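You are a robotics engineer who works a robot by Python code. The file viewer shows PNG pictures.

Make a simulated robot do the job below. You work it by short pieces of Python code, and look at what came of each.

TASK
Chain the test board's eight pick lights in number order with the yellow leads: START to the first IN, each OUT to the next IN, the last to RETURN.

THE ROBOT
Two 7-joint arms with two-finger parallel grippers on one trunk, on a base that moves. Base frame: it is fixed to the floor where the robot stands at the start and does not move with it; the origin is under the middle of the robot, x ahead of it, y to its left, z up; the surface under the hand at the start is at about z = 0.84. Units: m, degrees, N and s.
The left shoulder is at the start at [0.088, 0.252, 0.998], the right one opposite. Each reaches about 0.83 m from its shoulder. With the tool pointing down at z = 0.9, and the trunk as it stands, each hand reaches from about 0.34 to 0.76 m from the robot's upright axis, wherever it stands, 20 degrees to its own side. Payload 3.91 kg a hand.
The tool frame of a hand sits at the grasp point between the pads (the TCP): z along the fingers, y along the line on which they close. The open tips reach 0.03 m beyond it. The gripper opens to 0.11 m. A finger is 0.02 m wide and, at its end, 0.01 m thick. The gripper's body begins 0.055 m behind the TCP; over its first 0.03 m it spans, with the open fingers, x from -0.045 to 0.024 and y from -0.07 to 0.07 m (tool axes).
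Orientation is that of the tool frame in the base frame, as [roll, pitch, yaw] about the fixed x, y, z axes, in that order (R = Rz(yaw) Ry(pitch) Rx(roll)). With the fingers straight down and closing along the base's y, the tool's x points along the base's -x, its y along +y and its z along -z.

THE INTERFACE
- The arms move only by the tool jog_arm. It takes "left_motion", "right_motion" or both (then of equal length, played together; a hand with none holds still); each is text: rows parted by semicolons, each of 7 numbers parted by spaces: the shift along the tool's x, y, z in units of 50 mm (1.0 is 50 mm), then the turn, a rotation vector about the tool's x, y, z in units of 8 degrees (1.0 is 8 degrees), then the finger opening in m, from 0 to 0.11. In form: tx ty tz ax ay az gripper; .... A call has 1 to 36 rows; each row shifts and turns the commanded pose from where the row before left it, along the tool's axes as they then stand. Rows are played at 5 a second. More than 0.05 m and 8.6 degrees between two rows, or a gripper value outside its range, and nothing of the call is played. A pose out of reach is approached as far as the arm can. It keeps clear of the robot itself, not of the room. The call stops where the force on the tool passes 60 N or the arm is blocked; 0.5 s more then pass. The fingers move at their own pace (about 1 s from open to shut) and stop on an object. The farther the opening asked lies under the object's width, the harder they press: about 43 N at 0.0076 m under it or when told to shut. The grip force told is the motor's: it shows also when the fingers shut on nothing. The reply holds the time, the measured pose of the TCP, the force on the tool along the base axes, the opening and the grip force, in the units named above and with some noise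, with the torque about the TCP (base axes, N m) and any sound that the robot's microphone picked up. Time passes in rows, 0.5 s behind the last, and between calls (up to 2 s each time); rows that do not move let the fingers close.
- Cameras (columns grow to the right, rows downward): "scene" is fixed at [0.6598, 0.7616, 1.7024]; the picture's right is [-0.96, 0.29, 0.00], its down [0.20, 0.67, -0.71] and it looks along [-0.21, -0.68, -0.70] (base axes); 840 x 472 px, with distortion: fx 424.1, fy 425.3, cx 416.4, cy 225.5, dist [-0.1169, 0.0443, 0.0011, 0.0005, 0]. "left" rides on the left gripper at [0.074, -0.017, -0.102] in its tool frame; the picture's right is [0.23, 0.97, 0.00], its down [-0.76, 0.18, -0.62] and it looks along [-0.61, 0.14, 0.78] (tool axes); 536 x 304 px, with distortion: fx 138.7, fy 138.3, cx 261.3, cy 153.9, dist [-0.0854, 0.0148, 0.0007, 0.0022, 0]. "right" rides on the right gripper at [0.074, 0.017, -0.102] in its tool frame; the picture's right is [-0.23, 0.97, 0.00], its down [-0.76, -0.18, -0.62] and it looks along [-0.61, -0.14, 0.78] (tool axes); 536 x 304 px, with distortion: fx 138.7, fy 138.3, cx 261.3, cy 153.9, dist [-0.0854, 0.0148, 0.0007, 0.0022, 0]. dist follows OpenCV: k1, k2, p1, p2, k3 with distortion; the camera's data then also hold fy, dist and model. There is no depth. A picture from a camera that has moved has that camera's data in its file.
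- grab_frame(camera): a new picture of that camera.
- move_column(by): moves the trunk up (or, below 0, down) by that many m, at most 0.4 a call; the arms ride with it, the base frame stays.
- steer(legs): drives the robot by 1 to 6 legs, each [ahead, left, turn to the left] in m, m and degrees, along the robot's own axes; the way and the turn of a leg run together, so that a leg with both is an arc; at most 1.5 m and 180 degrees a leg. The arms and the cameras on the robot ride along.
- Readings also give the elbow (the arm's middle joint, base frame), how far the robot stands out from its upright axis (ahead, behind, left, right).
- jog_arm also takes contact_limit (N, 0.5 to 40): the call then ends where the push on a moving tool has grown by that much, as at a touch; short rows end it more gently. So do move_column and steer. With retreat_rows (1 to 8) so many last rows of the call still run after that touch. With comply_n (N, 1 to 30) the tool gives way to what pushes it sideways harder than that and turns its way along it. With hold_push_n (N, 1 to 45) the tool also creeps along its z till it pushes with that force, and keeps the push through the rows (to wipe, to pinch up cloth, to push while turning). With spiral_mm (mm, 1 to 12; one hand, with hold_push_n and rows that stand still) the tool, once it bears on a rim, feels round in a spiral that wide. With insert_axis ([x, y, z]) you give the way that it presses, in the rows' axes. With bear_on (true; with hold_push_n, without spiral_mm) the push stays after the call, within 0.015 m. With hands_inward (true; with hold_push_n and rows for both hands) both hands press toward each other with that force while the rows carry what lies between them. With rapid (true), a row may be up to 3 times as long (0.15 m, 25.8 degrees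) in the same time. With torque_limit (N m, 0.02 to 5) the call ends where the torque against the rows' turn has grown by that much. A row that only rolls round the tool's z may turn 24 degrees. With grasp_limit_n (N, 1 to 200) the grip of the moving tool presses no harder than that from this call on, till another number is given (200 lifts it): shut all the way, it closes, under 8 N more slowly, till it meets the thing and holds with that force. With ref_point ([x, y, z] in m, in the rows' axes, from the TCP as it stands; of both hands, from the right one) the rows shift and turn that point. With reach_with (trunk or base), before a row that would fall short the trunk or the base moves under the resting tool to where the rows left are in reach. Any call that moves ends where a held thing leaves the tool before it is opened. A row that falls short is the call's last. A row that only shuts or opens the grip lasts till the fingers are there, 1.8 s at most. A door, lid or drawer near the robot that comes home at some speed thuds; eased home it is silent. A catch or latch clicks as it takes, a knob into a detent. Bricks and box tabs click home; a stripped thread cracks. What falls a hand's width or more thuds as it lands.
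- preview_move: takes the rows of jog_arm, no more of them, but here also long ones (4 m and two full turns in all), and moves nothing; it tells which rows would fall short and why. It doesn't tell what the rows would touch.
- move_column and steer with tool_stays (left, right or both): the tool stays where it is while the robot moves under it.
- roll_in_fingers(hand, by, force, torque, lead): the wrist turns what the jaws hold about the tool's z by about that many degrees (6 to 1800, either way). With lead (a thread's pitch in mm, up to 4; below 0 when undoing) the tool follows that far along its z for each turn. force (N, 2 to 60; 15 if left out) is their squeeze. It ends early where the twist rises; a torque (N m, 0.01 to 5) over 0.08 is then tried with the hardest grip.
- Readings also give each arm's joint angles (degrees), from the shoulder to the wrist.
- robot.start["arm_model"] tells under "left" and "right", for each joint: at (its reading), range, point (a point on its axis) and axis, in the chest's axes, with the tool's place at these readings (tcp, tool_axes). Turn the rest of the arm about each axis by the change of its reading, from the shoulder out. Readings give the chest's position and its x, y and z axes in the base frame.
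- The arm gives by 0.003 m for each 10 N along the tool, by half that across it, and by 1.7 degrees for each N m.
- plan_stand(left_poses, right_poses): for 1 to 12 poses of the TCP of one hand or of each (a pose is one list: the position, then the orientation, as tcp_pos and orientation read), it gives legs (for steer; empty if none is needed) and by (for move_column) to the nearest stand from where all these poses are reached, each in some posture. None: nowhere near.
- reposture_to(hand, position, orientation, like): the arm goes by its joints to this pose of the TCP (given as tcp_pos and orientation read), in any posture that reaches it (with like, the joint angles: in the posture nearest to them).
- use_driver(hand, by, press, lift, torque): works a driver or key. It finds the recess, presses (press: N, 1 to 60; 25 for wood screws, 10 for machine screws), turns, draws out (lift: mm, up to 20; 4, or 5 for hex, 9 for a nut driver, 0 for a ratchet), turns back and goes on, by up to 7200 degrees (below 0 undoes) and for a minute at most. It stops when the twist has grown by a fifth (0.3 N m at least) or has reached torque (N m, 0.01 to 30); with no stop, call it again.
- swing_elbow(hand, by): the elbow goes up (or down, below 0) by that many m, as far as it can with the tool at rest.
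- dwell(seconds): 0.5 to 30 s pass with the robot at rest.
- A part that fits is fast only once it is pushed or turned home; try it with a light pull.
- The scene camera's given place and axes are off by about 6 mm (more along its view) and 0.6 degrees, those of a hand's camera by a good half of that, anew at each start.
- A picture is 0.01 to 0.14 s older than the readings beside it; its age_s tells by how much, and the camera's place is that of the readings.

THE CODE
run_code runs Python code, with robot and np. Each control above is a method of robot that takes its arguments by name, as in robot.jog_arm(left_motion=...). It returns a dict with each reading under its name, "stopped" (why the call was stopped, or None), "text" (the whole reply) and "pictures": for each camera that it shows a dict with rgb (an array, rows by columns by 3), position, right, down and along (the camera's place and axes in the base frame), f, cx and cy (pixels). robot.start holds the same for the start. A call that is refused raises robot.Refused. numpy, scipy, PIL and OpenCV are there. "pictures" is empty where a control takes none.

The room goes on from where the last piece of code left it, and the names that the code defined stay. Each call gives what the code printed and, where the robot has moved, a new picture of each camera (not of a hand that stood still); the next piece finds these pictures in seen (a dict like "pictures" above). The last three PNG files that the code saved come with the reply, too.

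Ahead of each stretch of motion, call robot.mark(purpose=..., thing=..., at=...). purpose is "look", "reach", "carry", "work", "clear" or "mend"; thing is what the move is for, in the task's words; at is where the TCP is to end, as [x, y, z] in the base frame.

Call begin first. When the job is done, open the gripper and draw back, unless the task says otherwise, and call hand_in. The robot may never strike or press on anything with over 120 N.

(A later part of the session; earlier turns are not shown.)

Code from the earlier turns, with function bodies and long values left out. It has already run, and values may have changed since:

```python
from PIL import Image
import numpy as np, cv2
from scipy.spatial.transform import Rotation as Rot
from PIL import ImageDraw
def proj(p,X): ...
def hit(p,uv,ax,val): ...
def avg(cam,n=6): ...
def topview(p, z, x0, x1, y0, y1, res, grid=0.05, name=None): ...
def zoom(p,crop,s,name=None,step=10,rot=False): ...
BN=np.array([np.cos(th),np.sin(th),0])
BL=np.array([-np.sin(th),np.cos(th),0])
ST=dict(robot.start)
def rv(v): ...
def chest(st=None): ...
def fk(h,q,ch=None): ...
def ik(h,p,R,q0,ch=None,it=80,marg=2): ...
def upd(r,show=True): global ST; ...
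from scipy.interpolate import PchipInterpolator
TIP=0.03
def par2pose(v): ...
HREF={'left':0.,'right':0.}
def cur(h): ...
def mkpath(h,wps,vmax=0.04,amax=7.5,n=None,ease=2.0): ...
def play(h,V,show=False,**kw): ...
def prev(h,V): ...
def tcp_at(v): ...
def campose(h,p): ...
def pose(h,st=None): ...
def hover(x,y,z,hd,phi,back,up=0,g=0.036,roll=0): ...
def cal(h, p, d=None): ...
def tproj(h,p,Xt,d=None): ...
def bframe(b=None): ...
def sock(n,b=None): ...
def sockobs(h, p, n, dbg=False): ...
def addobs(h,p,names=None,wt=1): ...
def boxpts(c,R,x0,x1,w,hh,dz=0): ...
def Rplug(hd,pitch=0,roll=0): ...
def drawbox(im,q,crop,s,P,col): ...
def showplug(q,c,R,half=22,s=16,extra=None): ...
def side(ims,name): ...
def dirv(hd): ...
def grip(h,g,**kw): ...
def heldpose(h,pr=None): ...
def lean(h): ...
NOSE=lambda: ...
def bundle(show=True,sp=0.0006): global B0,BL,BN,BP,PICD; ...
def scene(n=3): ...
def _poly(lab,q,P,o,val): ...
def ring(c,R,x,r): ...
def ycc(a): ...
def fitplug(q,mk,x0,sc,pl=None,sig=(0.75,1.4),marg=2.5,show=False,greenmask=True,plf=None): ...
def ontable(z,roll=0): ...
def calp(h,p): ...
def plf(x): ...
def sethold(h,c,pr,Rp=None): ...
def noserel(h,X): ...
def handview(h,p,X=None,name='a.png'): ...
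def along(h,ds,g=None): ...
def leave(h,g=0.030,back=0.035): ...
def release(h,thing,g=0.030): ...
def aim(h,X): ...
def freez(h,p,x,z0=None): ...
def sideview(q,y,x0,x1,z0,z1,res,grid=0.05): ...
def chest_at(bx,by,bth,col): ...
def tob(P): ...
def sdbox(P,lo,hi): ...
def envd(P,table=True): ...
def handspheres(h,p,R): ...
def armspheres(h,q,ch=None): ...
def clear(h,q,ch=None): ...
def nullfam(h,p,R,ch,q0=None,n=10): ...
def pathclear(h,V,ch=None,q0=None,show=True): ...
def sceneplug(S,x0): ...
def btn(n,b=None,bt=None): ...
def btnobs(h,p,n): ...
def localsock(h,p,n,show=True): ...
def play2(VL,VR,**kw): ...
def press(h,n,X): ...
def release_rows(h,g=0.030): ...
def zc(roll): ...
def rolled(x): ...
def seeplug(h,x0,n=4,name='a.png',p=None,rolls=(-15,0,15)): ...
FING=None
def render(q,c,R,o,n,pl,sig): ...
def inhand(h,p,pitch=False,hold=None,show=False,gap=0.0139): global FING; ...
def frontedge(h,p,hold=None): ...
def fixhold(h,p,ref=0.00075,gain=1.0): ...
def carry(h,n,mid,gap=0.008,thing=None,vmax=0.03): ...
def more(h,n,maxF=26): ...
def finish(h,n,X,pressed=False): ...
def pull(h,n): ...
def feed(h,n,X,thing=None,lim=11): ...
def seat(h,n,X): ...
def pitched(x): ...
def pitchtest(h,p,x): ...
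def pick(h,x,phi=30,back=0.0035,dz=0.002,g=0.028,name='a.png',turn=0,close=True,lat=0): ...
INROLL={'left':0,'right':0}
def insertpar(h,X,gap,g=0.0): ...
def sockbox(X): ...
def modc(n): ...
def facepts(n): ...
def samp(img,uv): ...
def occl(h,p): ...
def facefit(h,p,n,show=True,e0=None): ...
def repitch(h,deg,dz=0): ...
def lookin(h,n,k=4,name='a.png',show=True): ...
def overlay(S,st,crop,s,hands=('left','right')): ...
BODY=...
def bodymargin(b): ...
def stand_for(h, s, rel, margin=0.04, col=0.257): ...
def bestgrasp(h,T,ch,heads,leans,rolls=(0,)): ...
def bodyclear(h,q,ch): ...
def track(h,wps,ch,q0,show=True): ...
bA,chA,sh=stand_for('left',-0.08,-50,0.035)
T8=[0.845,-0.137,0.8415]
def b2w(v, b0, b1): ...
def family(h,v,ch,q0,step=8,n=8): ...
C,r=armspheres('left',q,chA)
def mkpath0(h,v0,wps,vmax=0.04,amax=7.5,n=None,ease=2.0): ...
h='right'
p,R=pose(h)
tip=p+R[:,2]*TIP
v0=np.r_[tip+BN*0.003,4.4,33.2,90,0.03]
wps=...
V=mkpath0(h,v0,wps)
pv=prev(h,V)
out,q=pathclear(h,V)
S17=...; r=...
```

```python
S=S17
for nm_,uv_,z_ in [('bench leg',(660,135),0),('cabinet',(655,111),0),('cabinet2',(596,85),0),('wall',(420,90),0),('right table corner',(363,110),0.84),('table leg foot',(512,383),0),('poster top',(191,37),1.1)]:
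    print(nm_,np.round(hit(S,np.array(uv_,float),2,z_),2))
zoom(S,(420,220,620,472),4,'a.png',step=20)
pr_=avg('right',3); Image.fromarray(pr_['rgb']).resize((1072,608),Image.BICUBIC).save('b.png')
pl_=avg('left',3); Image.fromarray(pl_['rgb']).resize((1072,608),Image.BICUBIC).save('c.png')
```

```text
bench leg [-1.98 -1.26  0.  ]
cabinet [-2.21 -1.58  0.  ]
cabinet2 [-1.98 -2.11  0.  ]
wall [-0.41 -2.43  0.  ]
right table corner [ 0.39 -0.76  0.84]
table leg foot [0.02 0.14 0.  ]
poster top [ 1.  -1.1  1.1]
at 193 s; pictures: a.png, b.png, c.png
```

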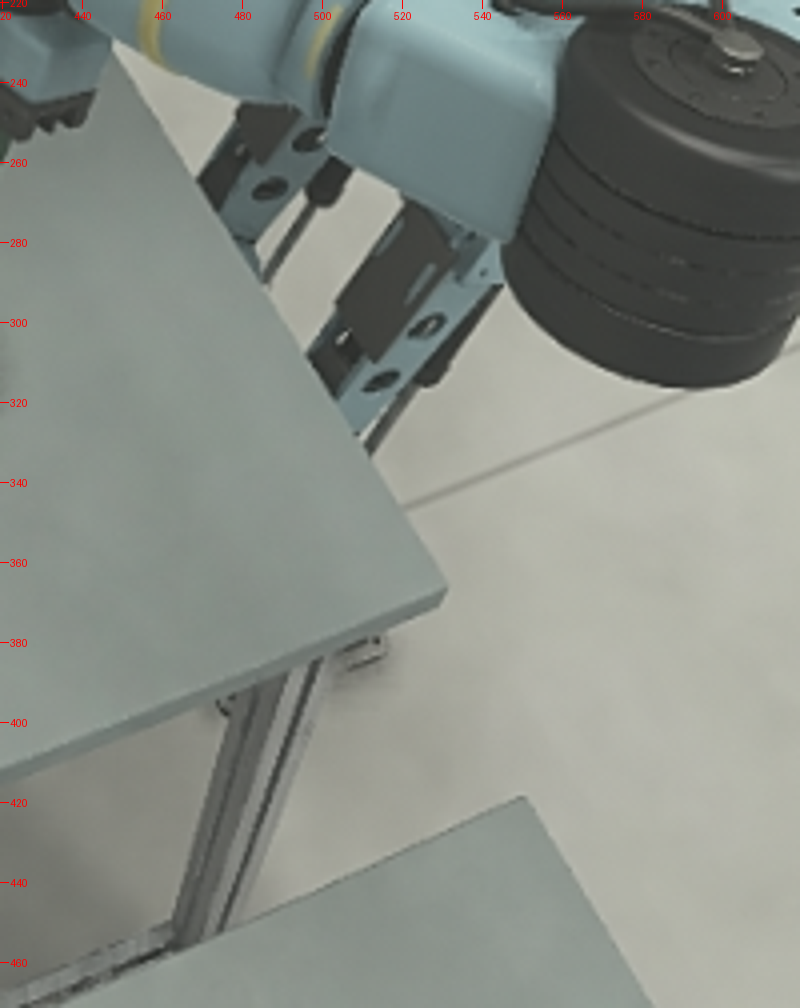

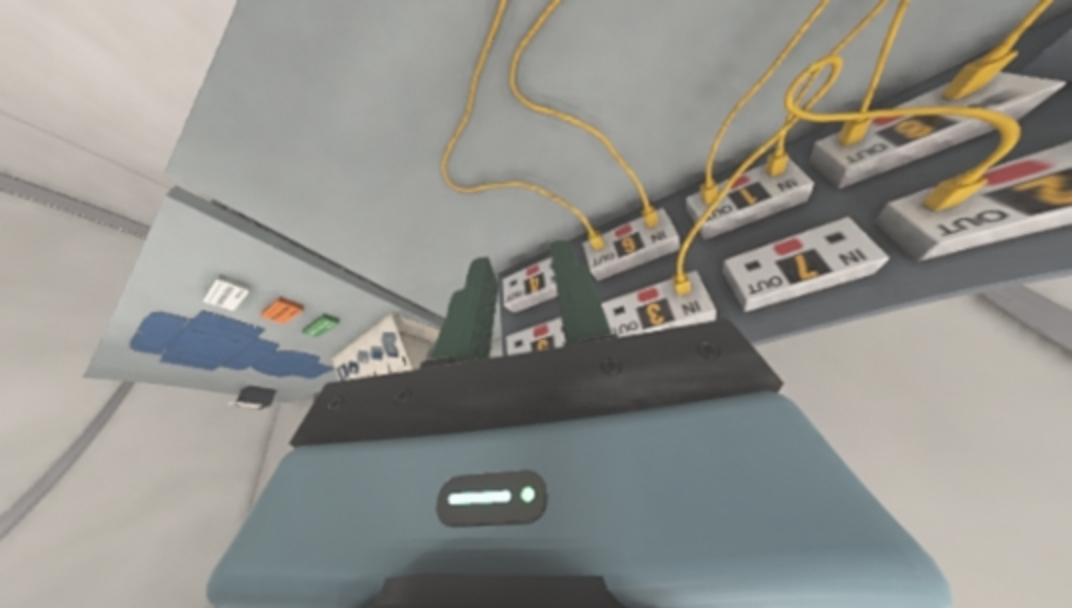

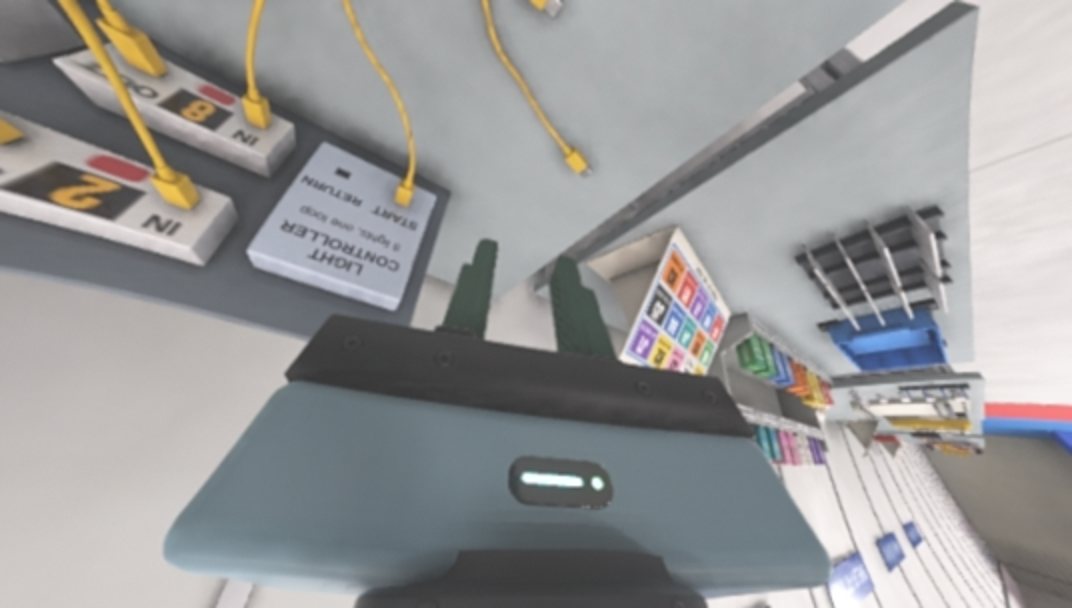

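```python
def leg_to(b0,b1):
    th=np.radians(b1[2]-b0[2]); d=rv([0,0,-np.radians(b0[2])])@np.r_[b1[0]-b0[0],b1[1]-b0[1],0]
    k=2*np.sin(th/2)/th if abs(th)>1e-6 else 1
    a=rv([0,0,-th/2])@d/k; return [float(round(a[0],4)),float(round(a[1],4)),float(round(np.degrees(th),2))]
robot.mark(purpose='reach',thing='yellow lead behind the board',at=tcp_at(T8+[4,-22,0]))
r=upd(robot.move_column(by=0.037),False); print(r['stopped'],r['trunk travel left (down, up)'],r['chest position'],r['robot x, y, heading'],r['left_tcp_pos'],r['right_tcp_pos'])
b0=np.array(r['robot x, y, heading'])
bm=np.array([0.14,-0.14,-24.0]); L=leg_to(b0,bm); print(L,bodymargin(bm))
r=upd(robot.steer(legs=[L]))
```

```text
None [-0.511, 0.003] [0.0867, 0.0005, 1.2589] [0.0991, -0.001, 0.4] [0.5166, 0.2519, 1.1237] [0.4998, -0.3591, 1.1441]
[0.069, -0.1287, -24.4] 0.09984110569166782
t: 195.6
left_tcp_pos: [0.6259, -0.0861, 1.1252]
left_orientation: [179.7, 24.8, -179.7]
left_contact_force: [-0.9, -0.5, -0.2]
left_wrist_torque: [-0.02, -0.02, 0.01]
left_finger_gap: 0.0319
left_grip_force: 0.1
left_joint angles: [96.9, 53.0, -80.8, 126.1, -110.5, 100.4, -85.3]
left_elbow: [0.5584, 0.2185, 1.2589]
right_tcp_pos: [0.3518, -0.632, 1.1449]
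right_orientation: [179.8, 21.9, 140.4]
right_contact_force: [0.1, -0.4, 0.6]
right_wrist_torque: [-0.03, 0.02, -0.02]
right_finger_gap: 0.032
right_grip_force: 0.1
right_joint angles: [76.4, 71.2, -52.8, 126.4, 74.1, -98.2, 63.8]
right_elbow: [0.0265, -0.7038, 1.2255]
trunk travel left (down, up): [-0.511, 0.004]
robot x, y, heading: [0.1398, -0.1392, -24.9]
stands out: [0.447, 0.28, 0.569, 0.633]
chest position: [0.1285, -0.133, 1.2609]
chest axes: [[0.8987, -0.4166, -0.1371], [0.4205, 0.9073, -0.0008], [0.1248, -0.0569, 0.9906]]
at 196 s; pictures: scene, right, left
```

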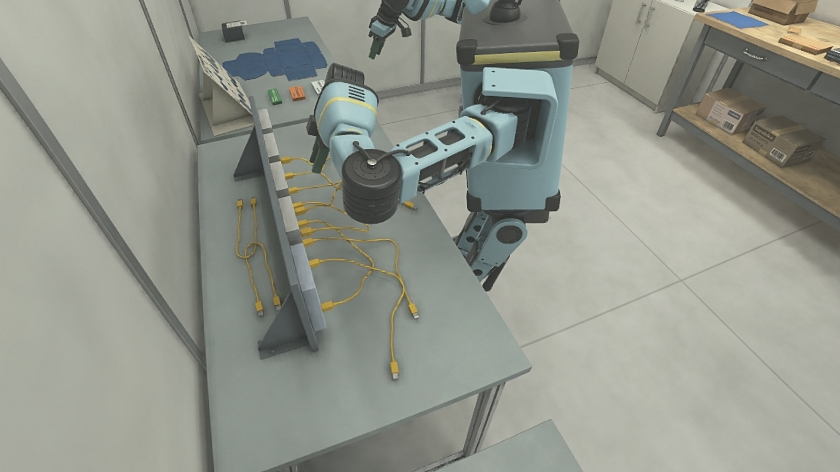

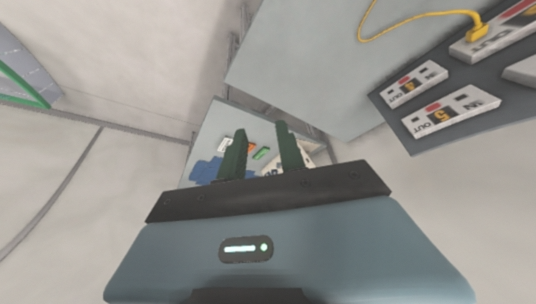

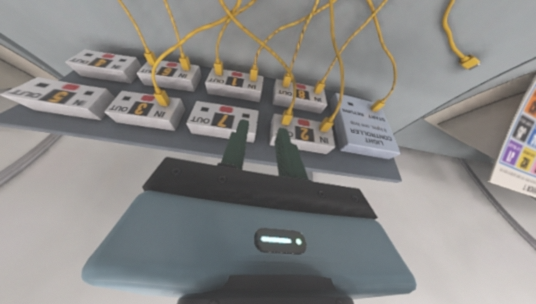

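```python
S18=scene(4)
b=np.array(ST['robot x, y, heading']); cp,cR=chest(); Rz=rv([0,0,np.radians(b[2])])
off=Rz.T@(cp-[b[0],b[1],0]); print(off,np.degrees(np.arcsin(-(Rz.T@cR)[2,0])))
def chest_at(bx,by,bth,col):
    px=np.interp(col,[0,0.22,0.257],[0.074,0.014,-0.0127]); pz=np.interp(col,[0,0.22,0.257],[1.0107,1.2262,1.26]); pit=np.radians(np.interp(col,[0,0.22,0.257],[35.8,16.3,7.9]))
    Rz=rv([0,0,np.radians(bth)]); return np.array([bx,by,0])+Rz@[px,0,pz],Rz@rv([0,pit,0])
crop=(420,120,600,310); s_=6
im=zoom(S18,crop,s_,step=20); d=ImageDraw.Draw(im)
def dot(P,col,r_=3):
    u=(proj(S18,P)-np.array(crop[:2])+.5)*s_; d.ellipse([u[0]-r_,u[1]-r_,u[0]+r_,u[1]+r_],fill=col)
for P_ in np.array([b[0],b[1],0])+BODY@Rz.T: dot(P_,(255,0,0))
for x_ in (-0.14,0.13):
  for z_ in (-0.33,-0.2,0):
    dot(cp+cR@[x_,0.18,z_],(0,0,255))
for z_ in (0.84,0.75,0.65,0.55):
  for x_ in (-0.1,-0.05,0,0.05): dot(np.array([b[0],b[1],0])+Rz@[x_,0.165,z_],(0,160,0),2)
im.save('a.png')
for rel in (-50,-60,-70):
  for s0 in (-0.04,-0.08,-0.12):
    bb,cc_,sh=stand_for('left',s0,rel,0.035)
    print(rel,s0,np.round(bb,3),np.round(sh,3),bestgrasp('left',T8,cc_,[4],[-18,-21,-24])[:1],bestgrasp('left',[0.868,-0.088,0.8415],cc_,[4],[-11,-14,-17])[:1])
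```

```text
[-0.0129  0.0009  1.2609] 7.880070298667481
-50 -0.04 [  0.164  -0.238 -45.634] [-0.359 -0.04   1.257] [(0.011, 7, 4, -21, 0, [95, 51, -145, 45, -33, 71, -158])] [(0.016, 7, 4, -14, 0, [98, 58, -145, 49, -40, 64, -158])]
-50 -0.08 [  0.167  -0.278 -45.634] [-0.359 -0.08   1.257] [(0.013, 7, 4, -24, 0, [92, 54, -145, 41, -31, 75, -163])] [(0.015, 9, 4, -17, 0, [95, 60, -145, 44, -37, 69, -165])]
-50 -0.12 [  0.17   -0.318 -45.634] [-0.359 -0.12   1.257] [(0.013, 7, 4, -24, 0, [93, 58, -145, 43, -33, 75, -166])] [(0.016, 9, 4, -17, 0, [94, 64, -145, 44, -38, 69, -168])]
-60 -0.04 [  0.145  -0.203 -55.634] [-0.351 -0.04   1.257] [(0.016, 9, 4, -24, 0, [92, 60, -145, 42, -29, 74, -160])] [(0.02, 7, 4, -14, 0, [99, 70, -145, 53, -43, 63, -156])]
-60 -0.08 [  0.148  -0.243 -55.634] [-0.351 -0.08   1.257] [(0.016, 9, 4, -24, 0, [93, 65, -145, 46, -32, 73, -161])] [(0.018, 7, 4, -14, 0, [100, 74, -145, 54, -46, 63, -158])]
-60 -0.12 [  0.151  -0.283 -55.634] [-0.351 -0.12   1.257] [(0.017, 9, 4, -24, 0, [94, 70, -145, 47, -35, 73, -164])] [(0.016, 9, 4, -17, 0, [96, 75, -145, 49, -40, 67, -166])]
-70 -0.04 [  0.13   -0.164 -65.634] [-0.346 -0.04   1.257] [(0.019, 7, 4, -21, 0, [97, 73, -145, 51, -36, 68, -155])] [(0.021, 7, 4, -14, 0, [102, 81, -145, 56, -46, 63, -154])]
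-70 -0.08 [  0.133  -0.204 -65.634] [-0.346 -0.08   1.257] [(0.018, 7, 4, -21, 0, [99, 79, -145, 54, -40, 68, -156])] [(0.019, 7, 4, -14, 0, [104, 86, -145, 57, -50, 63, -156])]
-70 -0.12 [  0.136  -0.243 -65.634] [-0.346 -0.12   1.257] [(0.017, 9, 4, -24, 0, [95, 80, -145, 50, -35, 71, -163])] [(0.017, 7, 4, -14, 0, [36, 91, -78, 57, -50, 64, -160])]
at 196 s; pictures: a.png
```

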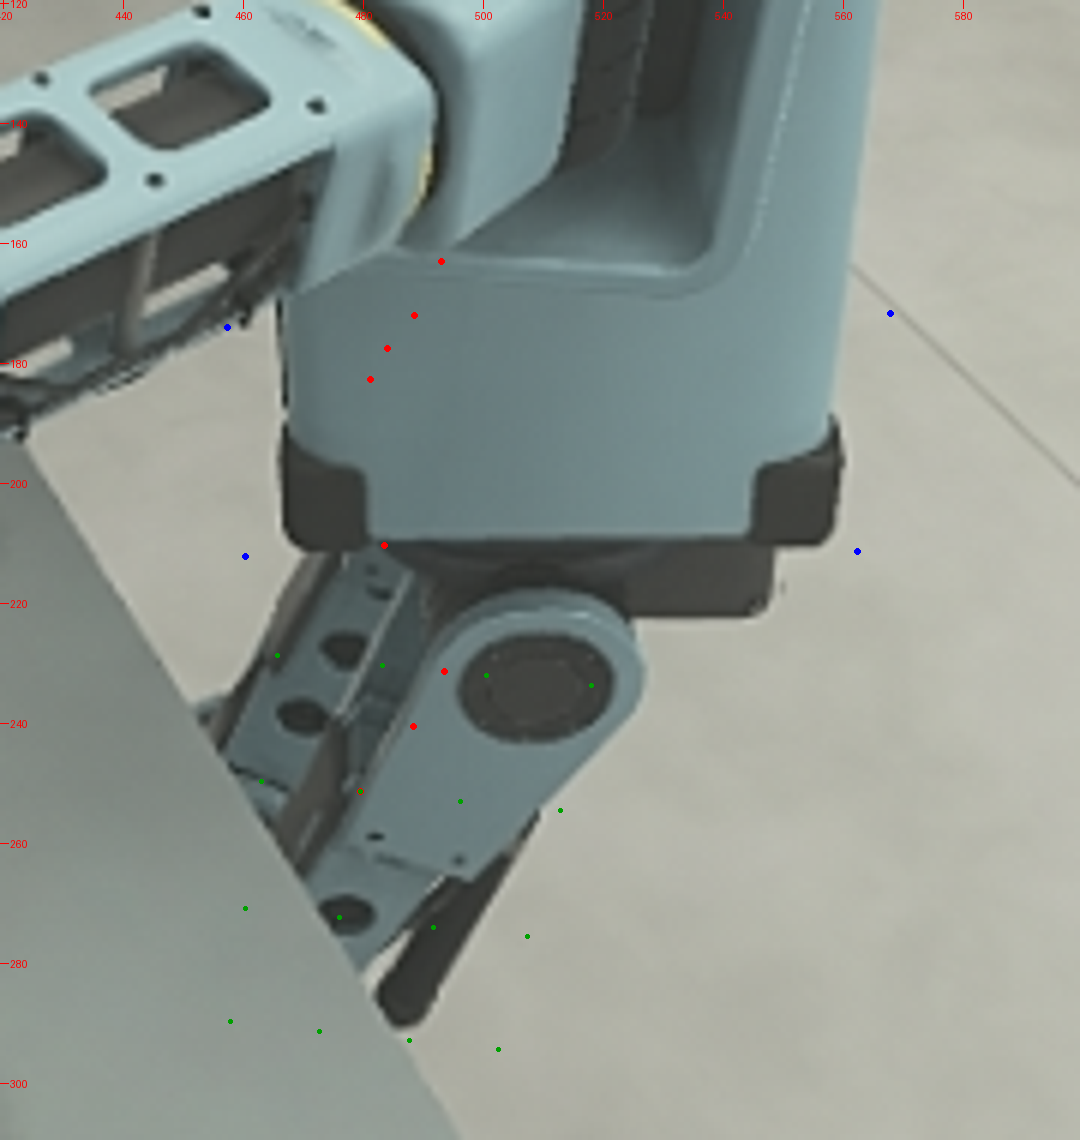

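```python
bA,chA,sh=stand_for('left',-0.12,-60,0.032); print(bA,sh)
bC=np.array(ST['robot x, y, heading'])
vpk=b2w(cur('left'),bC,bA); print('left hand after drive',np.round(vpk,3),tob(vpk[:3]))
q=np.array(ST['left_joint angles']); print(clear('left',q,chA))
q=track('left',[[0.68,-0.33,1.14,-15,18,0],[0.80,-0.18,1.16,2,8,0],[0.85,-0.137,1.12,4,0,0]],chA,q)
for qq in family('left',[0.85,-0.137,1.12,4,0,0],chA,q,step=15,n=8):
    q2=track('left',[[0.855,-0.137,1.0,4,-10,0],[0.85,-0.137,0.90,4,-18,0],T8+[4,-23,0]],chA,qq,show=False)
    print(np.round(qq).astype(int),'elbow z %.3f'%fk('left',qq,chA)[2][3][2],'->',np.round(q2).astype(int),np.round(clear('left',q2,chA),3))
```

```text
[  0.1542  -0.2825 -55.634 ] [-0.3481 -0.12    1.2573]
left hand after drive [  0.61   -0.492   1.097 -30.276  24.78    0.313] [-0.1311 -0.483   1.0972]
(np.float64(0.10107860332778623), 3)
   [0.68, -0.33, 1.14, -15.0, 18.0, 0.0] [101, 83, -74, 133, -95, 104, -92] clr 0.102/3 body 0.16 ik 0.000
   [0.8, -0.18, 1.16, 2.0, 8.0, 0.0] [102, 100, -72, 109, -91, 108, -115] clr 0.116/3 body 0.18 ik 0.000
   [0.85, -0.14, 1.12, 4.0, 0.0, 0.0] [99, 99, -77, 91, -90, 104, -128] clr 0.093/9 body 0.26 ik 0.000
[ 148  100 -116   91  -98  113 -129] elbow z 1.224 -> [  96   71 -145   51  -38   71 -162] [0.018 7.   ]
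[ 145  100 -114   91  -97  112 -129] elbow z 1.226 -> [  96   71 -145   51  -38   71 -162] [0.018 7.   ]
[ 133   99 -105   91  -95  110 -129] elbow z 1.236 -> [  93   73 -139   51  -41   72 -160] [0.017 7.   ]
[ 122   99  -96   91  -93  108 -129] elbow z 1.245 -> [  87   74 -128   51  -47   74 -159] [0.014 7.   ]
[ 111   99  -86   91  -92  106 -128] elbow z 1.254 -> [  81   75 -117   51  -52   75 -157] [0.012 7.   ]
[  99   99  -77   91  -90  104 -128] elbow z 1.264 -> [  73   76 -105   51  -57   77 -156] [0.009 7.   ]
[  88  100  -68   91  -88  102 -128] elbow z 1.274 -> [  65   76  -94   51  -61   79 -155] [0.007 7.   ]
[  76  101  -59   91  -86  100 -129] elbow z 1.286 -> [  58   76  -82   51  -65   81 -154] [0.004 7.   ]
[  65  103  -50   91  -83   97 -129] elbow z 1.301 -> [  51   76  -71   51  -69   82 -153] [0.001 6.   ]
[  53  105  -43   91  -79   93 -130] elbow z 1.320 -> [  44   75  -60   51  -73   84 -152] [-0.005  6.   ]
[  42  109  -38   91  -74   87 -131] elbow z 1.346 -> [  37   74  -49   51  -78   86 -152] [-0.01  6.  ]
[  32  114  -35   91  -68   81 -133] elbow z 1.376 -> [  31   72  -38   51  -83   89 -151] [-0.018  6.   ]
[  23  120  -35   91  -61   74 -136] elbow z 1.408 -> [  25   69  -24   51  -91   93 -151] [-0.029  5.   ]
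[  16  125  -36   91  -52   68 -141] elbow z 1.438 -> [ -65  117   -3   60  -14   60 -171] [ 0.022 37.   ]
at 196 s; pictures: none, as the robot has not moved
```

```python
qg8=np.array([93,73,-139,51,-41,72,-160.])
print('L8')
q=track('left',[[0.85,-0.137,0.90,4,-18,0],[0.855,-0.13,1.0,4,-10,0],[0.85,-0.12,1.13,4,5,0],[0.84,-0.12,1.25,2,25,0],[0.83,-0.14,1.38,-5,45,0],[0.72,-0.42,1.39,-40,45,0],[0.63,-0.56,1.25,-65,25,0],[0.62,-0.57,1.10,-72,10,0],[0.52,-0.60,0.98,-75,0,0],[0.40,-0.63,0.845,-75,0,0],[0.42,-0.62,0.90,-60,5,0],[0.60,-0.53,0.88,15,30,0],[0.62,-0.53,0.847,15,30,0],[0.68,-0.41,0.905,4,30,0],[0.725,-0.406,0.905,4,30,0],[0.66,-0.45,0.96,4,30,0],[0.63,-0.62,0.847,15,30,0],[0.62,-0.45,1.0,4,30,0],[0.72,-0.331,1.015,4,30,0],[0.69,-0.33,1.06,4,30,0],[0.72,-0.25,1.15,4,20,0],[0.87,-0.088,1.13,4,0,0],[0.875,-0.088,1.0,4,-8,0],[0.868,-0.088,0.8415,4,-15,0]],chA,qg8)
print('L9')
q=track('left',[[0.875,-0.088,1.0,4,-8,0],[0.87,-0.1,1.13,4,5,0],[0.85,-0.12,1.25,4,25,0],[0.83,-0.14,1.38,4,45,0],[0.72,-0.42,1.39,15,45,0],[0.63,-0.56,1.25,40,25,0],[0.62,-0.57,1.10,70,10,0],[0.52,-0.60,0.98,90,0,0],[0.40,-0.63,0.845,100,0,0],[0.42,-0.62,0.90,80,5,0],[0.62,-0.53,0.847,15,30,0],[0.73,-0.482,0.905,4,30,0],[0.63,-0.62,0.847,15,30,0],[0.725,-0.406,1.015,4,30,0]],chA,q)
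```

```text
L8
   [0.85, -0.14, 0.9, 4.0, -18.0, 0.0] [114, 83, -140, 65, -62, 76, -148] clr 0.023/7 body 0.25 ik 0.000
   [0.86, -0.13, 1.0, 4.0, -10.0, 0.0] [131, 97, -125, 80, -87, 95, -136] clr 0.023/37 body 0.26 ik 0.000
   [0.85, -0.12, 1.13, 4.0, 5.0, 0.0] [139, 103, -105, 96, -101, 112, -130] clr 0.061/9 body 0.26 ik 0.000
   [0.84, -0.12, 1.25, 2.0, 25.0, 0.0] [111, 103, -64, 108, -105, 114, -127] clr 0.099/3 body 0.26 ik 0.000
   [0.83, -0.14, 1.38, -5.0, 45.0, 0.0] [77, 99, -16, 110, -110, 114, -133] clr 0.138/3 body 0.26 ik 0.000
   [0.72, -0.42, 1.39, -40.0, 45.0, 0.0] [7, 126, 33, 112, -80, 74, -125] clr 0.166/3 body 0.20 ik 0.000
   [0.63, -0.56, 1.25, -65.0, 25.0, 0.0] [-23, 141, 44, 104, -65, 61, -141] clr 0.261/29 body 0.16 ik 0.000
   [0.62, -0.57, 1.1, -72.0, 10.0, 0.0] [-43, 146, 44, 99, -65, 58, -148] clr 0.143/29 body 0.15 ik 0.000
   [0.52, -0.6, 0.98, -75.0, 0.0, 0.0] [-65, 146, 60, 104, -81, 61, -135] clr 0.141/29 body 0.15 ik 0.048
   [0.4, -0.63, 0.84, -75.0, 0.0, 0.0] [-65, 146, 48, 117, -95, 38, -119] clr 0.148/19 body 0.16 ik 0.172
   [0.42, -0.62, 0.9, -60.0, 5.0, 0.0] [-65, 146, 53, 118, -97, 45, -101] clr 0.162/7 body 0.16 ik 0.155
   [0.6, -0.53, 0.88, 15.0, 30.0, 0.0] [-65, 146, 43, 113, -109, 65, -28] clr 0.108/31 body 0.16 ik 0.116
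   [0.62, -0.53, 0.85, 15.0, 30.0, 0.0] [-65, 146, 38, 110, -111, 59, -29] clr 0.088/31 body 0.16 ik 0.094
   [0.68, -0.41, 0.9, 4.0, 30.0, 0.0] [-61, 141, 29, 119, -122, 65, -31] clr 0.063/33 body 0.16 ik 0.074
   [0.72, -0.41, 0.9, 4.0, 30.0, 0.0] [-59, 137, 26, 114, -121, 61, -39] clr 0.018/33 body 0.18 ik 0.000
   [0.66, -0.45, 0.96, 4.0, 30.0, 0.0] [-55, 145, 34, 119, -111, 68, -35] clr 0.035/33 body 0.16 ik 0.000
   [0.63, -0.62, 0.85, 15.0, 30.0, 0.0] [-65, 146, 42, 104, -108, 56, -36] clr 0.076/31 body 0.16 ik 0.145
   [0.62, -0.45, 1.0, 4.0, 30.0, 0.0] [-59, 140, 49, 125, -109, 83, -36] clr 0.080/31 body 0.16 ik 0.125
   [0.72, -0.33, 1.01, 4.0, 30.0, 0.0] [-43, 108, 35, 132, -120, 84, -59] clr 0.060/33 body 0.16 ik 0.000
   [0.69, -0.33, 1.06, 4.0, 30.0, 0.0] [-37, 108, 39, 138, -113, 91, -58] clr 0.076/33 body 0.16 ik 0.000
   [0.72, -0.25, 1.15, 4.0, 20.0, 0.0] [-17, 84, 49, 132, -99, 113, -87] clr 0.098/3 body 0.17 ik 0.000
   [0.87, -0.09, 1.13, 4.0, 0.0, 0.0] [-43, 79, 77, 84, -100, 114, -139] clr 0.071/9 body 0.22 ik 0.000
   [0.88, -0.09, 1.0, 4.0, -8.0, 0.0] [-50, 80, 58, 75, -90, 95, -143] clr 0.037/9 body 0.26 ik 0.000
   [0.87, -0.09, 0.84, 4.0, -15.0, 0.0] [-65, 110, 2, 56, -23, 57, -171] clr 0.024/9 body 0.25 ik 0.004
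L9
   [0.88, -0.09, 1.0, 4.0, -8.0, 0.0] [-14, 121, -38, 75, -29, 58, -165] clr 0.029/9 body 0.24 ik 0.000
   [0.87, -0.1, 1.13, 4.0, 5.0, 0.0] [2, 140, -48, 90, -28, 52, -161] clr 0.051/9 body 0.19 ik 0.000
   [0.85, -0.12, 1.25, 4.0, 25.0, 0.0] [28, 146, -40, 105, -59, 55, -134] clr 0.102/33 body 0.17 ik 0.000
   [0.83, -0.14, 1.38, 4.0, 45.0, 0.0] [41, 146, -24, 110, -78, 67, -120] clr 0.157/33 body 0.16 ik 0.000
   [0.72, -0.42, 1.39, 15.0, 45.0, 0.0] [-13, 146, 44, 96, -82, 104, -76] clr 0.213/31 body 0.15 ik 0.000
   [0.63, -0.56, 1.25, 40.0, 25.0, 0.0] [-56, 146, 84, 88, -83, 114, -35] clr 0.238/3 body 0.14 ik 0.046
   [0.62, -0.57, 1.1, 70.0, 10.0, 0.0] [-65, 146, 74, 86, -77, 94, -5] clr 0.155/11 body 0.15 ik 0.041
   [0.52, -0.6, 0.98, 90.0, 0.0, 0.0] [-65, 146, 60, 104, -81, 61, 30] clr 0.139/11 body 0.16 ik 0.048
   [0.4, -0.63, 0.84, 100.0, 0.0, 0.0] [-65, 146, 48, 117, -95, 38, 56] clr 0.147/11 body 0.16 ik 0.172
   [0.42, -0.62, 0.9, 80.0, 5.0, 0.0] [-65, 146, 54, 115, -87, 49, 31] clr 0.161/7 body 0.16 ik 0.163
   [0.62, -0.53, 0.85, 15.0, 30.0, 0.0] [-65, 146, 38, 110, -111, 59, -29] clr 0.088/31 body 0.16 ik 0.137
   [0.73, -0.48, 0.9, 4.0, 30.0, 0.0] [-65, 146, 34, 100, -112, 60, -45] clr 0.019/33 body 0.16 ik 0.078
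   [0.63, -0.62, 0.85, 15.0, 30.0, 0.0] [-65, 146, 42, 104, -108, 56, -36] clr 0.028/31 body 0.16 ik 0.145
   [0.72, -0.41, 1.01, 4.0, 30.0, 0.0] [-47, 126, 36, 121, -112, 75, -54] clr 0.051/31 body 0.16 ik 0.123
at 196 s; pictures: none, as the robot has not moved
```

```python
print('L8')
W8=[[0.85,-0.137,0.90,4,-18,0],[0.855,-0.13,1.0,4,-8,0],[0.86,-0.125,1.12,4,15,0],[0.86,-0.13,1.24,0,45,0],[0.85,-0.17,1.36,-12,72,0],[0.76,-0.45,1.37,-45,75,0],[0.65,-0.56,1.25,-65,52,0],[0.62,-0.57,1.10,-72,25,0],[0.52,-0.60,0.98,-75,8,0],[0.40,-0.63,0.845,-75,0,0],[0.42,-0.62,0.90,-60,5,0],[0.60,-0.53,0.88,15,30,0],[0.62,-0.53,0.847,15,30,0],[0.68,-0.41,0.905,4,30,0],[0.725,-0.406,0.905,4,30,0],[0.66,-0.45,0.96,4,30,0],[0.63,-0.62,0.847,15,30,0],[0.62,-0.45,1.0,4,30,0],[0.72,-0.331,1.015,4,30,0],[0.69,-0.33,1.06,4,30,0],[0.72,-0.25,1.15,4,25,0],[0.87,-0.088,1.12,4,5,0],[0.875,-0.088,1.0,4,-8,0],[0.868,-0.088,0.8415,4,-15,0]]
q=track('left',W8,chA,qg8)
print('L9')
W9=[[0.875,-0.088,1.0,4,-5,0],[0.87,-0.1,1.12,4,15,0],[0.86,-0.12,1.24,4,45,0],[0.85,-0.17,1.36,0,72,0],[0.76,-0.45,1.37,-25,75,0],[0.65,-0.56,1.25,-25,52,0],[0.62,-0.57,1.10,20,15,0],[0.58,-0.58,1.04,70,5,0],[0.40,-0.63,0.845,100,0,0],[0.42,-0.62,0.90,80,5,0],[0.62,-0.53,0.847,15,30,0],[0.73,-0.482,0.905,4,30,0],[0.63,-0.62,0.847,15,30,0],[0.725,-0.406,1.015,4,30,0]]
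q=track('left',W9,chA,q)
```

```text
L8
   [0.85, -0.14, 0.9, 4.0, -18.0, 0.0] [114, 83, -140, 65, -62, 76, -148] clr 0.023/7 body 0.25 ik 0.000
   [0.86, -0.13, 1.0, 4.0, -8.0, 0.0] [132, 99, -124, 82, -89, 94, -135] clr 0.020/37 body 0.26 ik 0.000
   [0.86, -0.12, 1.12, 4.0, 15.0, 0.0] [137, 107, -105, 104, -108, 106, -128] clr 0.065/37 body 0.26 ik 0.000
   [0.86, -0.13, 1.24, 0.0, 45.0, 0.0] [141, 109, -94, 121, -125, 105, -130] clr 0.097/3 body 0.26 ik 0.000
   [0.85, -0.17, 1.36, -12.0, 72.0, 0.0] [145, 108, -88, 130, -133, 92, -137] clr 0.095/3 body 0.26 ik 0.000
   [0.76, -0.45, 1.37, -45.0, 75.0, 0.0] [139, 80, -99, 128, -130, 71, -118] clr 0.096/3 body 0.18 ik 0.000
   [0.65, -0.56, 1.25, -65.0, 52.0, 0.0] [130, 62, -103, 124, -112, 64, -120] clr 0.159/3 body 0.17 ik 0.000
   [0.62, -0.57, 1.1, -72.0, 25.0, 0.0] [120, 51, -110, 112, -97, 65, -133] clr 0.140/29 body 0.17 ik 0.000
   [0.52, -0.6, 0.98, -75.0, 8.0, 0.0] [107, 30, -113, 101, -92, 66, -128] clr 0.138/29 body 0.15 ik 0.000
   [0.4, -0.63, 0.84, -75.0, 0.0, 0.0] [91, 7, -116, 82, -93, 63, -122] clr 0.088/29 body 0.10 ik 0.000
   [0.42, -0.62, 0.9, -60.0, 5.0, 0.0] [99, 13, -115, 94, -97, 64, -101] clr 0.106/29 body 0.11 ik 0.000
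   [0.6, -0.53, 0.88, 15.0, 30.0, 0.0] [98, 24, -123, 97, -112, 83, -29] clr 0.097/37 body 0.12 ik 0.000
   [0.62, -0.53, 0.85, 15.0, 30.0, 0.0] [94, 24, -125, 92, -114, 79, -31] clr 0.064/37 body 0.14 ik 0.000
   [0.68, -0.41, 0.9, 4.0, 30.0, 0.0] [108, 50, -134, 119, -126, 77, -40] clr 0.063/33 body 0.15 ik 0.000
   [0.72, -0.41, 0.9, 4.0, 30.0, 0.0] [110, 53, -136, 114, -126, 72, -47] clr 0.018/33 body 0.21 ik 0.000
   [0.66, -0.45, 0.96, 4.0, 30.0, 0.0] [113, 45, -129, 119, -116, 81, -41] clr 0.035/33 body 0.19 ik 0.000
   [0.63, -0.62, 0.85, 15.0, 30.0, 0.0] [91, 11, -122, 66, -107, 76, -45] clr 0.064/37 body 0.11 ik 0.000
   [0.62, -0.45, 1.0, 4.0, 30.0, 0.0] [117, 42, -126, 125, -110, 87, -37] clr 0.079/37 body 0.12 ik 0.000
   [0.72, -0.33, 1.01, 4.0, 30.0, 0.0] [130, 75, -136, 132, -121, 87, -61] clr 0.060/33 body 0.16 ik 0.000
   [0.69, -0.33, 1.06, 4.0, 30.0, 0.0] [135, 74, -132, 138, -114, 94, -59] clr 0.076/33 body 0.16 ik 0.000
   [0.72, -0.25, 1.15, 4.0, 25.0, 0.0] [152, 95, -122, 136, -103, 113, -86] clr 0.103/3 body 0.16 ik 0.000
   [0.87, -0.09, 1.12, 4.0, 5.0, 0.0] [147, 105, -110, 90, -106, 113, -138] clr 0.085/3 body 0.21 ik 0.000
   [0.88, -0.09, 1.0, 4.0, -8.0, 0.0] [143, 101, -131, 75, -94, 98, -143] clr 0.037/9 body 0.26 ik 0.000
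   [0.87, -0.09, 0.84, 4.0, -15.0, 0.0] [101, 78, -146, 54, -46, 64, -162] clr 0.019/7 body 0.26 ik 0.000
L9
   [0.88, -0.09, 1.0, 4.0, -5.0, 0.0] [132, 102, -122, 79, -94, 94, -141] clr 0.025/7 body 0.26 ik 0.000
   [0.87, -0.1, 1.12, 4.0, 15.0, 0.0] [136, 108, -103, 101, -109, 105, -132] clr 0.064/9 body 0.26 ik 0.000
   [0.86, -0.12, 1.24, 4.0, 45.0, 0.0] [139, 109, -92, 121, -127, 107, -127] clr 0.099/3 body 0.26 ik 0.000
   [0.85, -0.17, 1.36, 0.0, 72.0, 0.0] [140, 102, -88, 130, -142, 103, -126] clr 0.099/3 body 0.24 ik 0.000
   [0.76, -0.45, 1.37, -25.0, 75.0, 0.0] [132, 67, -95, 127, -139, 96, -102] clr 0.108/3 body 0.16 ik 0.000
   [0.65, -0.56, 1.25, -25.0, 52.0, 0.0] [121, 42, -94, 117, -121, 104, -82] clr 0.191/3 body 0.14 ik 0.000
   [0.62, -0.57, 1.1, 20.0, 15.0, 0.0] [103, 34, -88, 92, -97, 105, -48] clr 0.141/3 body 0.15 ik 0.000
   [0.58, -0.58, 1.04, 70.0, 5.0, 0.0] [94, 33, -85, 90, -93, 98, 2] clr 0.108/3 body 0.16 ik 0.000
   [0.4, -0.63, 0.84, 100.0, 0.0, 0.0] [75, 11, -93, 82, -111, 80, 49] clr 0.088/11 body 0.11 ik 0.000
   [0.42, -0.62, 0.9, 80.0, 5.0, 0.0] [82, 13, -92, 85, -103, 88, 28] clr 0.101/21 body 0.11 ik 0.000
   [0.62, -0.53, 0.85, 15.0, 30.0, 0.0] [87, 27, -114, 91, -121, 86, -35] clr 0.064/37 body 0.12 ik 0.000
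   [0.73, -0.48, 0.9, 4.0, 30.0, 0.0] [97, 47, -117, 100, -124, 78, -56] clr 0.019/33 body 0.16 ik 0.000
   [0.63, -0.62, 0.85, 15.0, 30.0, 0.0] [86, 14, -111, 66, -116, 82, -47] clr 0.033/33 body 0.12 ik 0.000
   [0.72, -0.41, 1.01, 4.0, 30.0, 0.0] [110, 64, -114, 121, -119, 90, -61] clr 0.051/31 body 0.13 ik 0.000
at 196 s; pictures: none, as the robot has not moved
```

```python
bT=bA.copy(); bT[2]+=0.6
L=leg_to(bC,bT); print(L)
def arcpts(b0,L,n=10):
    out=[]
    for t in np.linspace(0,1,n+1)[1:]:
        th=np.radians(L[2]*t); k=2*np.sin(th/2)/th if abs(th)>1e-6 else 1
        d=rv([0,0,np.radians(b0[2])+th/2])@np.r_[L[0]*t,L[1]*t,0]*k; out.append([b0[0]+d[0],b0[1]+d[1],b0[2]+L[2]*t])
    return np.array(out)
A=arcpts(bC,L); ms=[bodymargin(b_) for b_ in A]; cs=[clear('left',ST['left_joint angles'],chest_at(*b_,0.257))[0] for b_ in A]
print(np.round(ms,3),np.round(cs,3))
if min(ms)>0.025 and min(cs)>0.05:
    r=upd(robot.steer(legs=[L]))
    print(bodymargin(ST['robot x, y, heading']))
```

```text
[0.1043, -0.1018, -30.13]
[0.087 0.076 0.067 0.059 0.052 0.046 0.041 0.037 0.034 0.033] [0.145 0.134 0.124 0.117 0.111 0.107 0.104 0.102 0.101 0.101]
t: 197.6
left_tcp_pos: [0.6006, -0.4785, 1.1261]
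left_orientation: [179.7, 24.8, 150.2]
left_contact_force: [-0.2, 0.9, -0.7]
left_wrist_torque: [0.0, 0.01, -0.01]
left_finger_gap: 0.0319
left_grip_force: 0.0
left_joint angles: [96.9, 53.0, -80.8, 126.1, -110.5, 100.4, -85.3]
left_elbow: [0.6974, -0.1861, 1.259]
right_tcp_pos: [0.0902, -0.8153, 1.1454]
right_orientation: [179.7, 22.1, 110.2]
right_contact_force: [0.0, 1.4, 0.1]
right_wrist_torque: [-0.02, 0.04, 0.0]
right_finger_gap: 0.032
right_grip_force: 0.0
right_joint angles: [76.4, 71.2, -52.8, 126.4, 74.1, -98.2, 63.8]
right_elbow: [-0.2287, -0.7138, 1.2268]
trunk travel left (down, up): [-0.511, 0.004]
robot x, y, heading: [0.1526, -0.2838, -55.3]
stands out: [0.447, 0.28, 0.569, 0.633]
chest position: [0.1459, -0.2704, 1.2601]
chest axes: [[0.5685, -0.8112, -0.1367], [0.8188, 0.574, -0.0008], [0.0791, -0.1115, 0.9906]]
0.034205715559290695
at 198 s; pictures: scene, right, left
```

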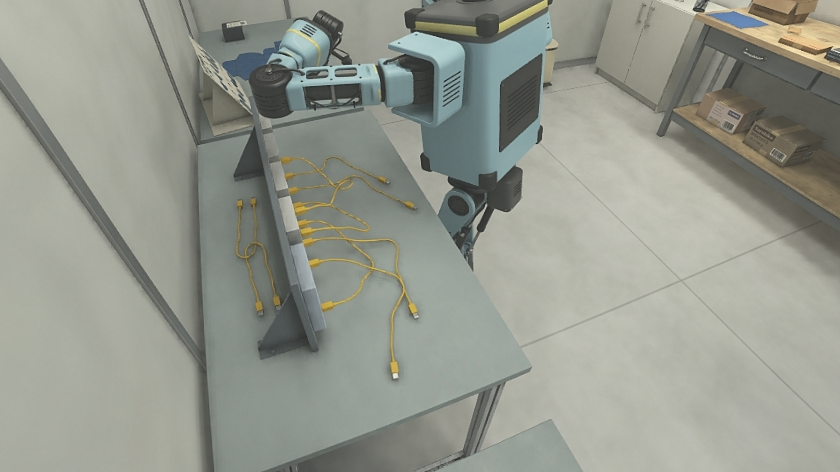

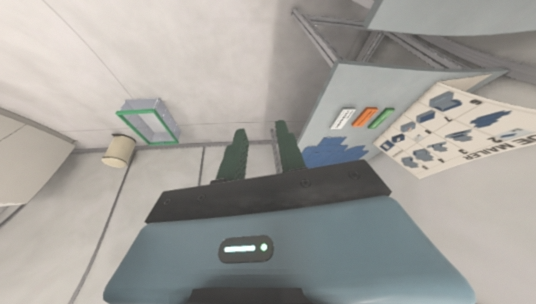

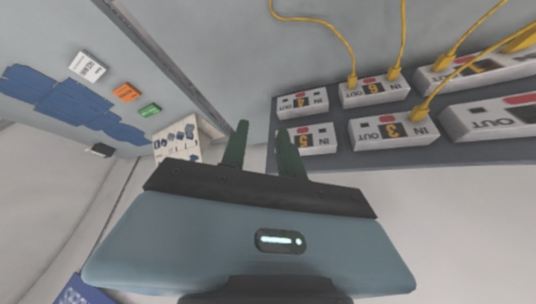

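```python
h='left'; HREF[h]=-30
p=avg(h,5); q=cal(h,p)
crop=(260,60,460,190); s_=6
im=zoom(q,crop,s_,step=20); d=ImageDraw.Draw(im)
for n in ['4IN','4OUT','5IN','5OUT','3OUT','3IN','6IN','6OUT']:
    u=(proj(q,sock(n))-np.array(crop[:2])+.5)*s_; d.ellipse([u[0]-3,u[1]-3,u[0]+3,u[1]+3],fill=(0,255,0))
im.save('a.png')
S19=scene(10)
topview(S19,0.842,0.76,0.92,-0.22,0.0,0.0002,grid=0.02,name='b.png')
topview(S19,0.842,0.33,0.78,-0.78,-0.05,0.0006,grid=0.05,name='c.png')
```

```text
at 198 s; pictures: a.png, b.png, c.png
```

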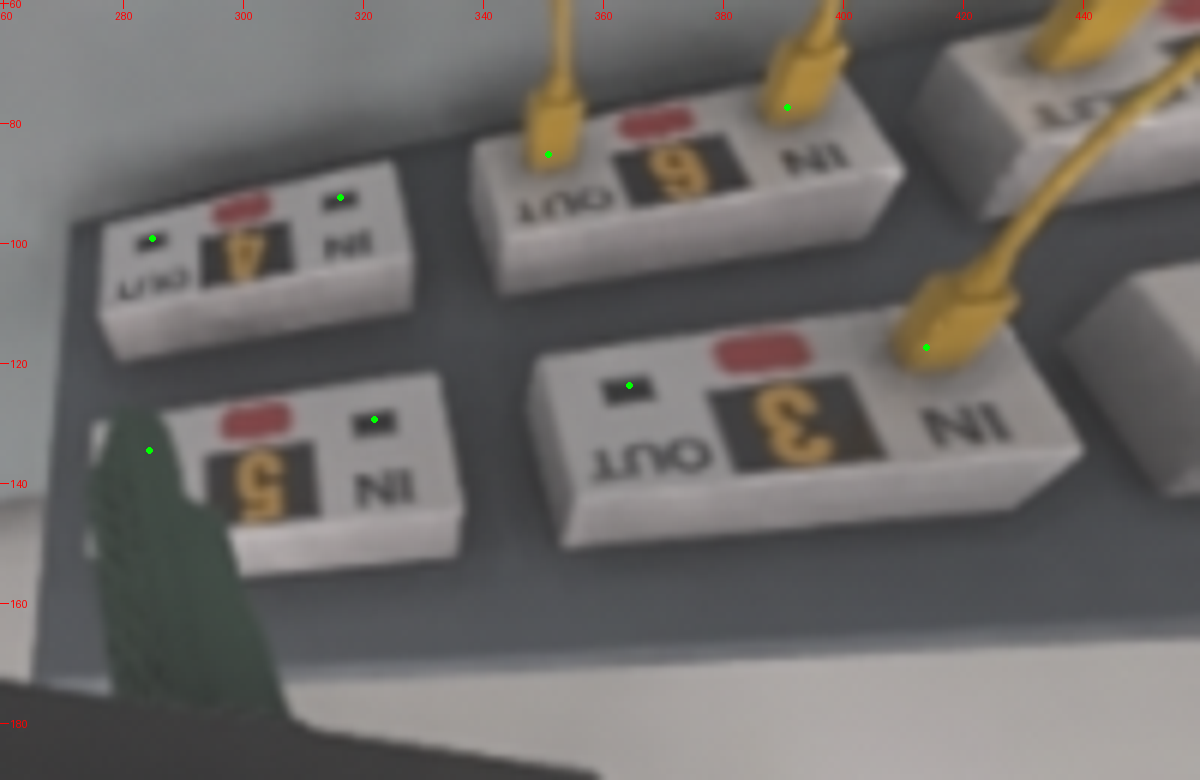

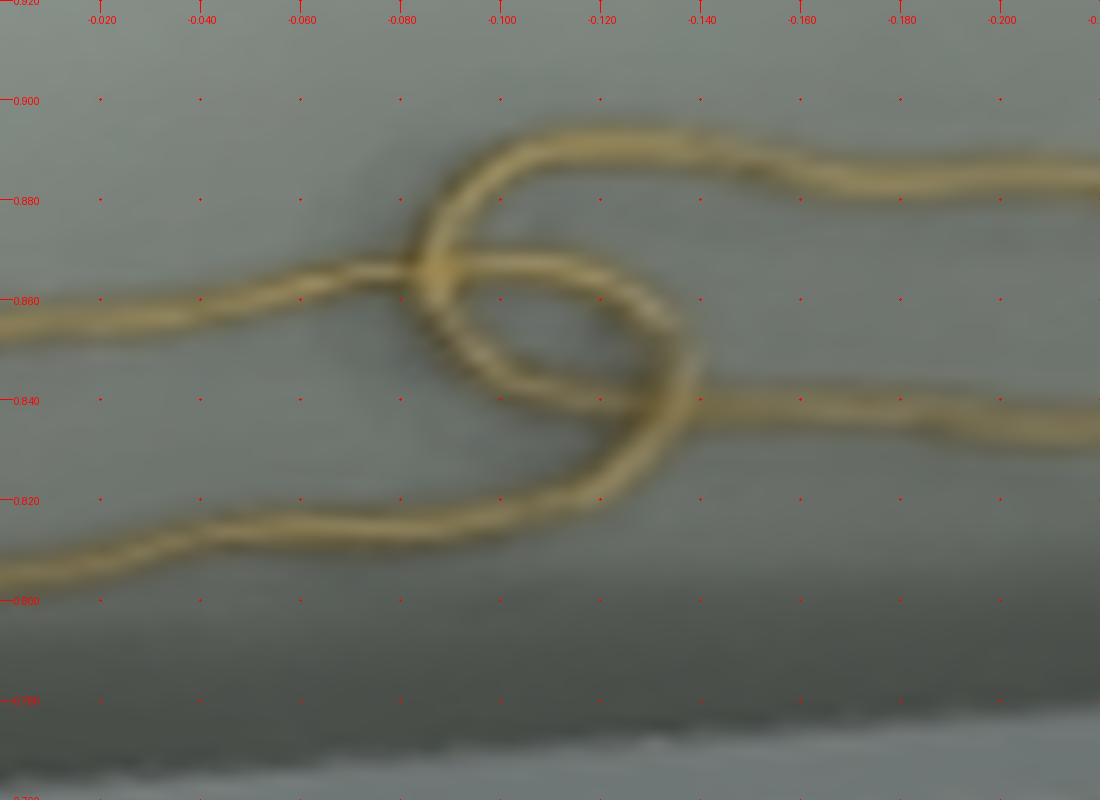

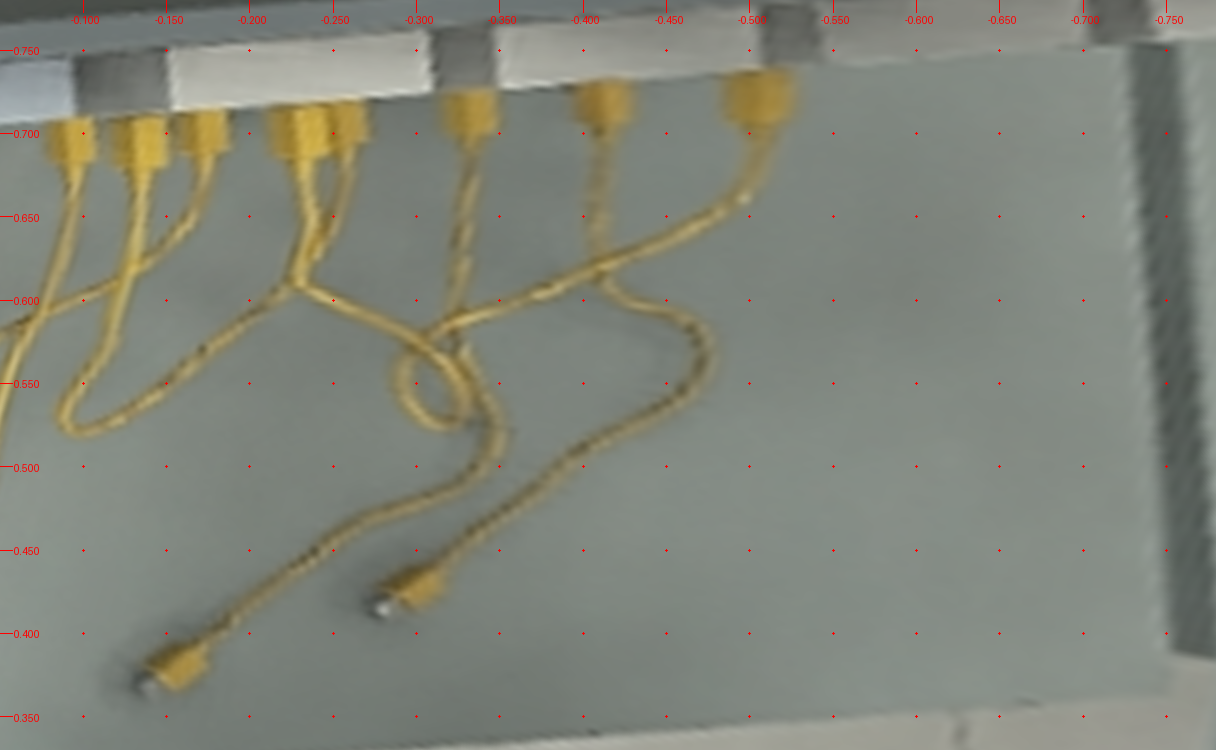

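```python
print(FING)
h='left'
wps=[[0.68,-0.34,1.135,-12,19,0,0.022],[0.80,-0.185,1.15,8,10,0,0.016],[0.858,-0.137,1.09,14,0,0,0.016]]
V=mkpath(h,wps); print(len(V)); pv=prev(h,V); out,q=pathclear(h,V); print(np.round(out[:,0],3))
T8=[0.848,-0.1365,0.8425]
for qq in family('left',wps[-1][:6],chest(),q,step=12,n=6)[:8]:
    q2=track('left',[[0.858,-0.137,1.0,15,-9,0],[0.853,-0.137,0.90,15,-18,0],T8+[15,-22,0]],chest(),qq,show=False)
    C,r_=armspheres('left',q2); d=envd(C)-r_
    print(np.round(qq).astype(int),'elbow z %.3f'%fk('left',qq)[2][3][2],'->',np.round(q2).astype(int),'forearm %.3f wrist %.3f hand %.3f'%(d[5:9].min(),d[9:11].min(),d[11:].min()))
```

```text
None
14
preview: every row is in reach
least clearance 0.085 (part 9, row 13 of 14), worst ik 0.0002 [  97.   98.  -80.   89.  -90.   99. -119.]
[0.102 0.104 0.107 0.11  0.112 0.115 0.118 0.122 0.126 0.128 0.129 0.12  0.094 0.085]
[ 152  100 -125   89  -99  108 -120] elbow z 1.220 -> [  97   72 -144   52  -35   69 -153] forearm 0.017 wrist 0.022 hand 0.040
[ 142   99 -118   89  -97  106 -120] elbow z 1.229 -> [  97   72 -144   52  -35   69 -153] forearm 0.017 wrist 0.022 hand 0.040
[ 133   98 -111   89  -95  104 -120] elbow z 1.236 -> [  94   73 -139   52  -38   70 -152] forearm 0.015 wrist 0.022 hand 0.040
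[ 124   98 -103   89  -94  103 -120] elbow z 1.243 -> [  90   75 -131   52  -43   71 -151] forearm 0.013 wrist 0.022 hand 0.040
[ 115   98  -96   89  -93  102 -119] elbow z 1.250 -> [  85   76 -123   52  -47   72 -149] forearm 0.011 wrist 0.021 hand 0.040
[ 106   98  -88   89  -91  100 -119] elbow z 1.256 -> [  79   76 -114   51  -50   73 -148] forearm 0.009 wrist 0.021 hand 0.040
[  97   98  -80   89  -90   99 -119] elbow z 1.262 -> [  73   77 -104   51  -54   75 -147] forearm 0.007 wrist 0.021 hand 0.040
[  88   98  -73   89  -89   98 -119] elbow z 1.269 -> [  67   77  -95   51  -57   76 -146] forearm 0.005 wrist 0.021 hand 0.040
at 198 s; pictures: scene
```

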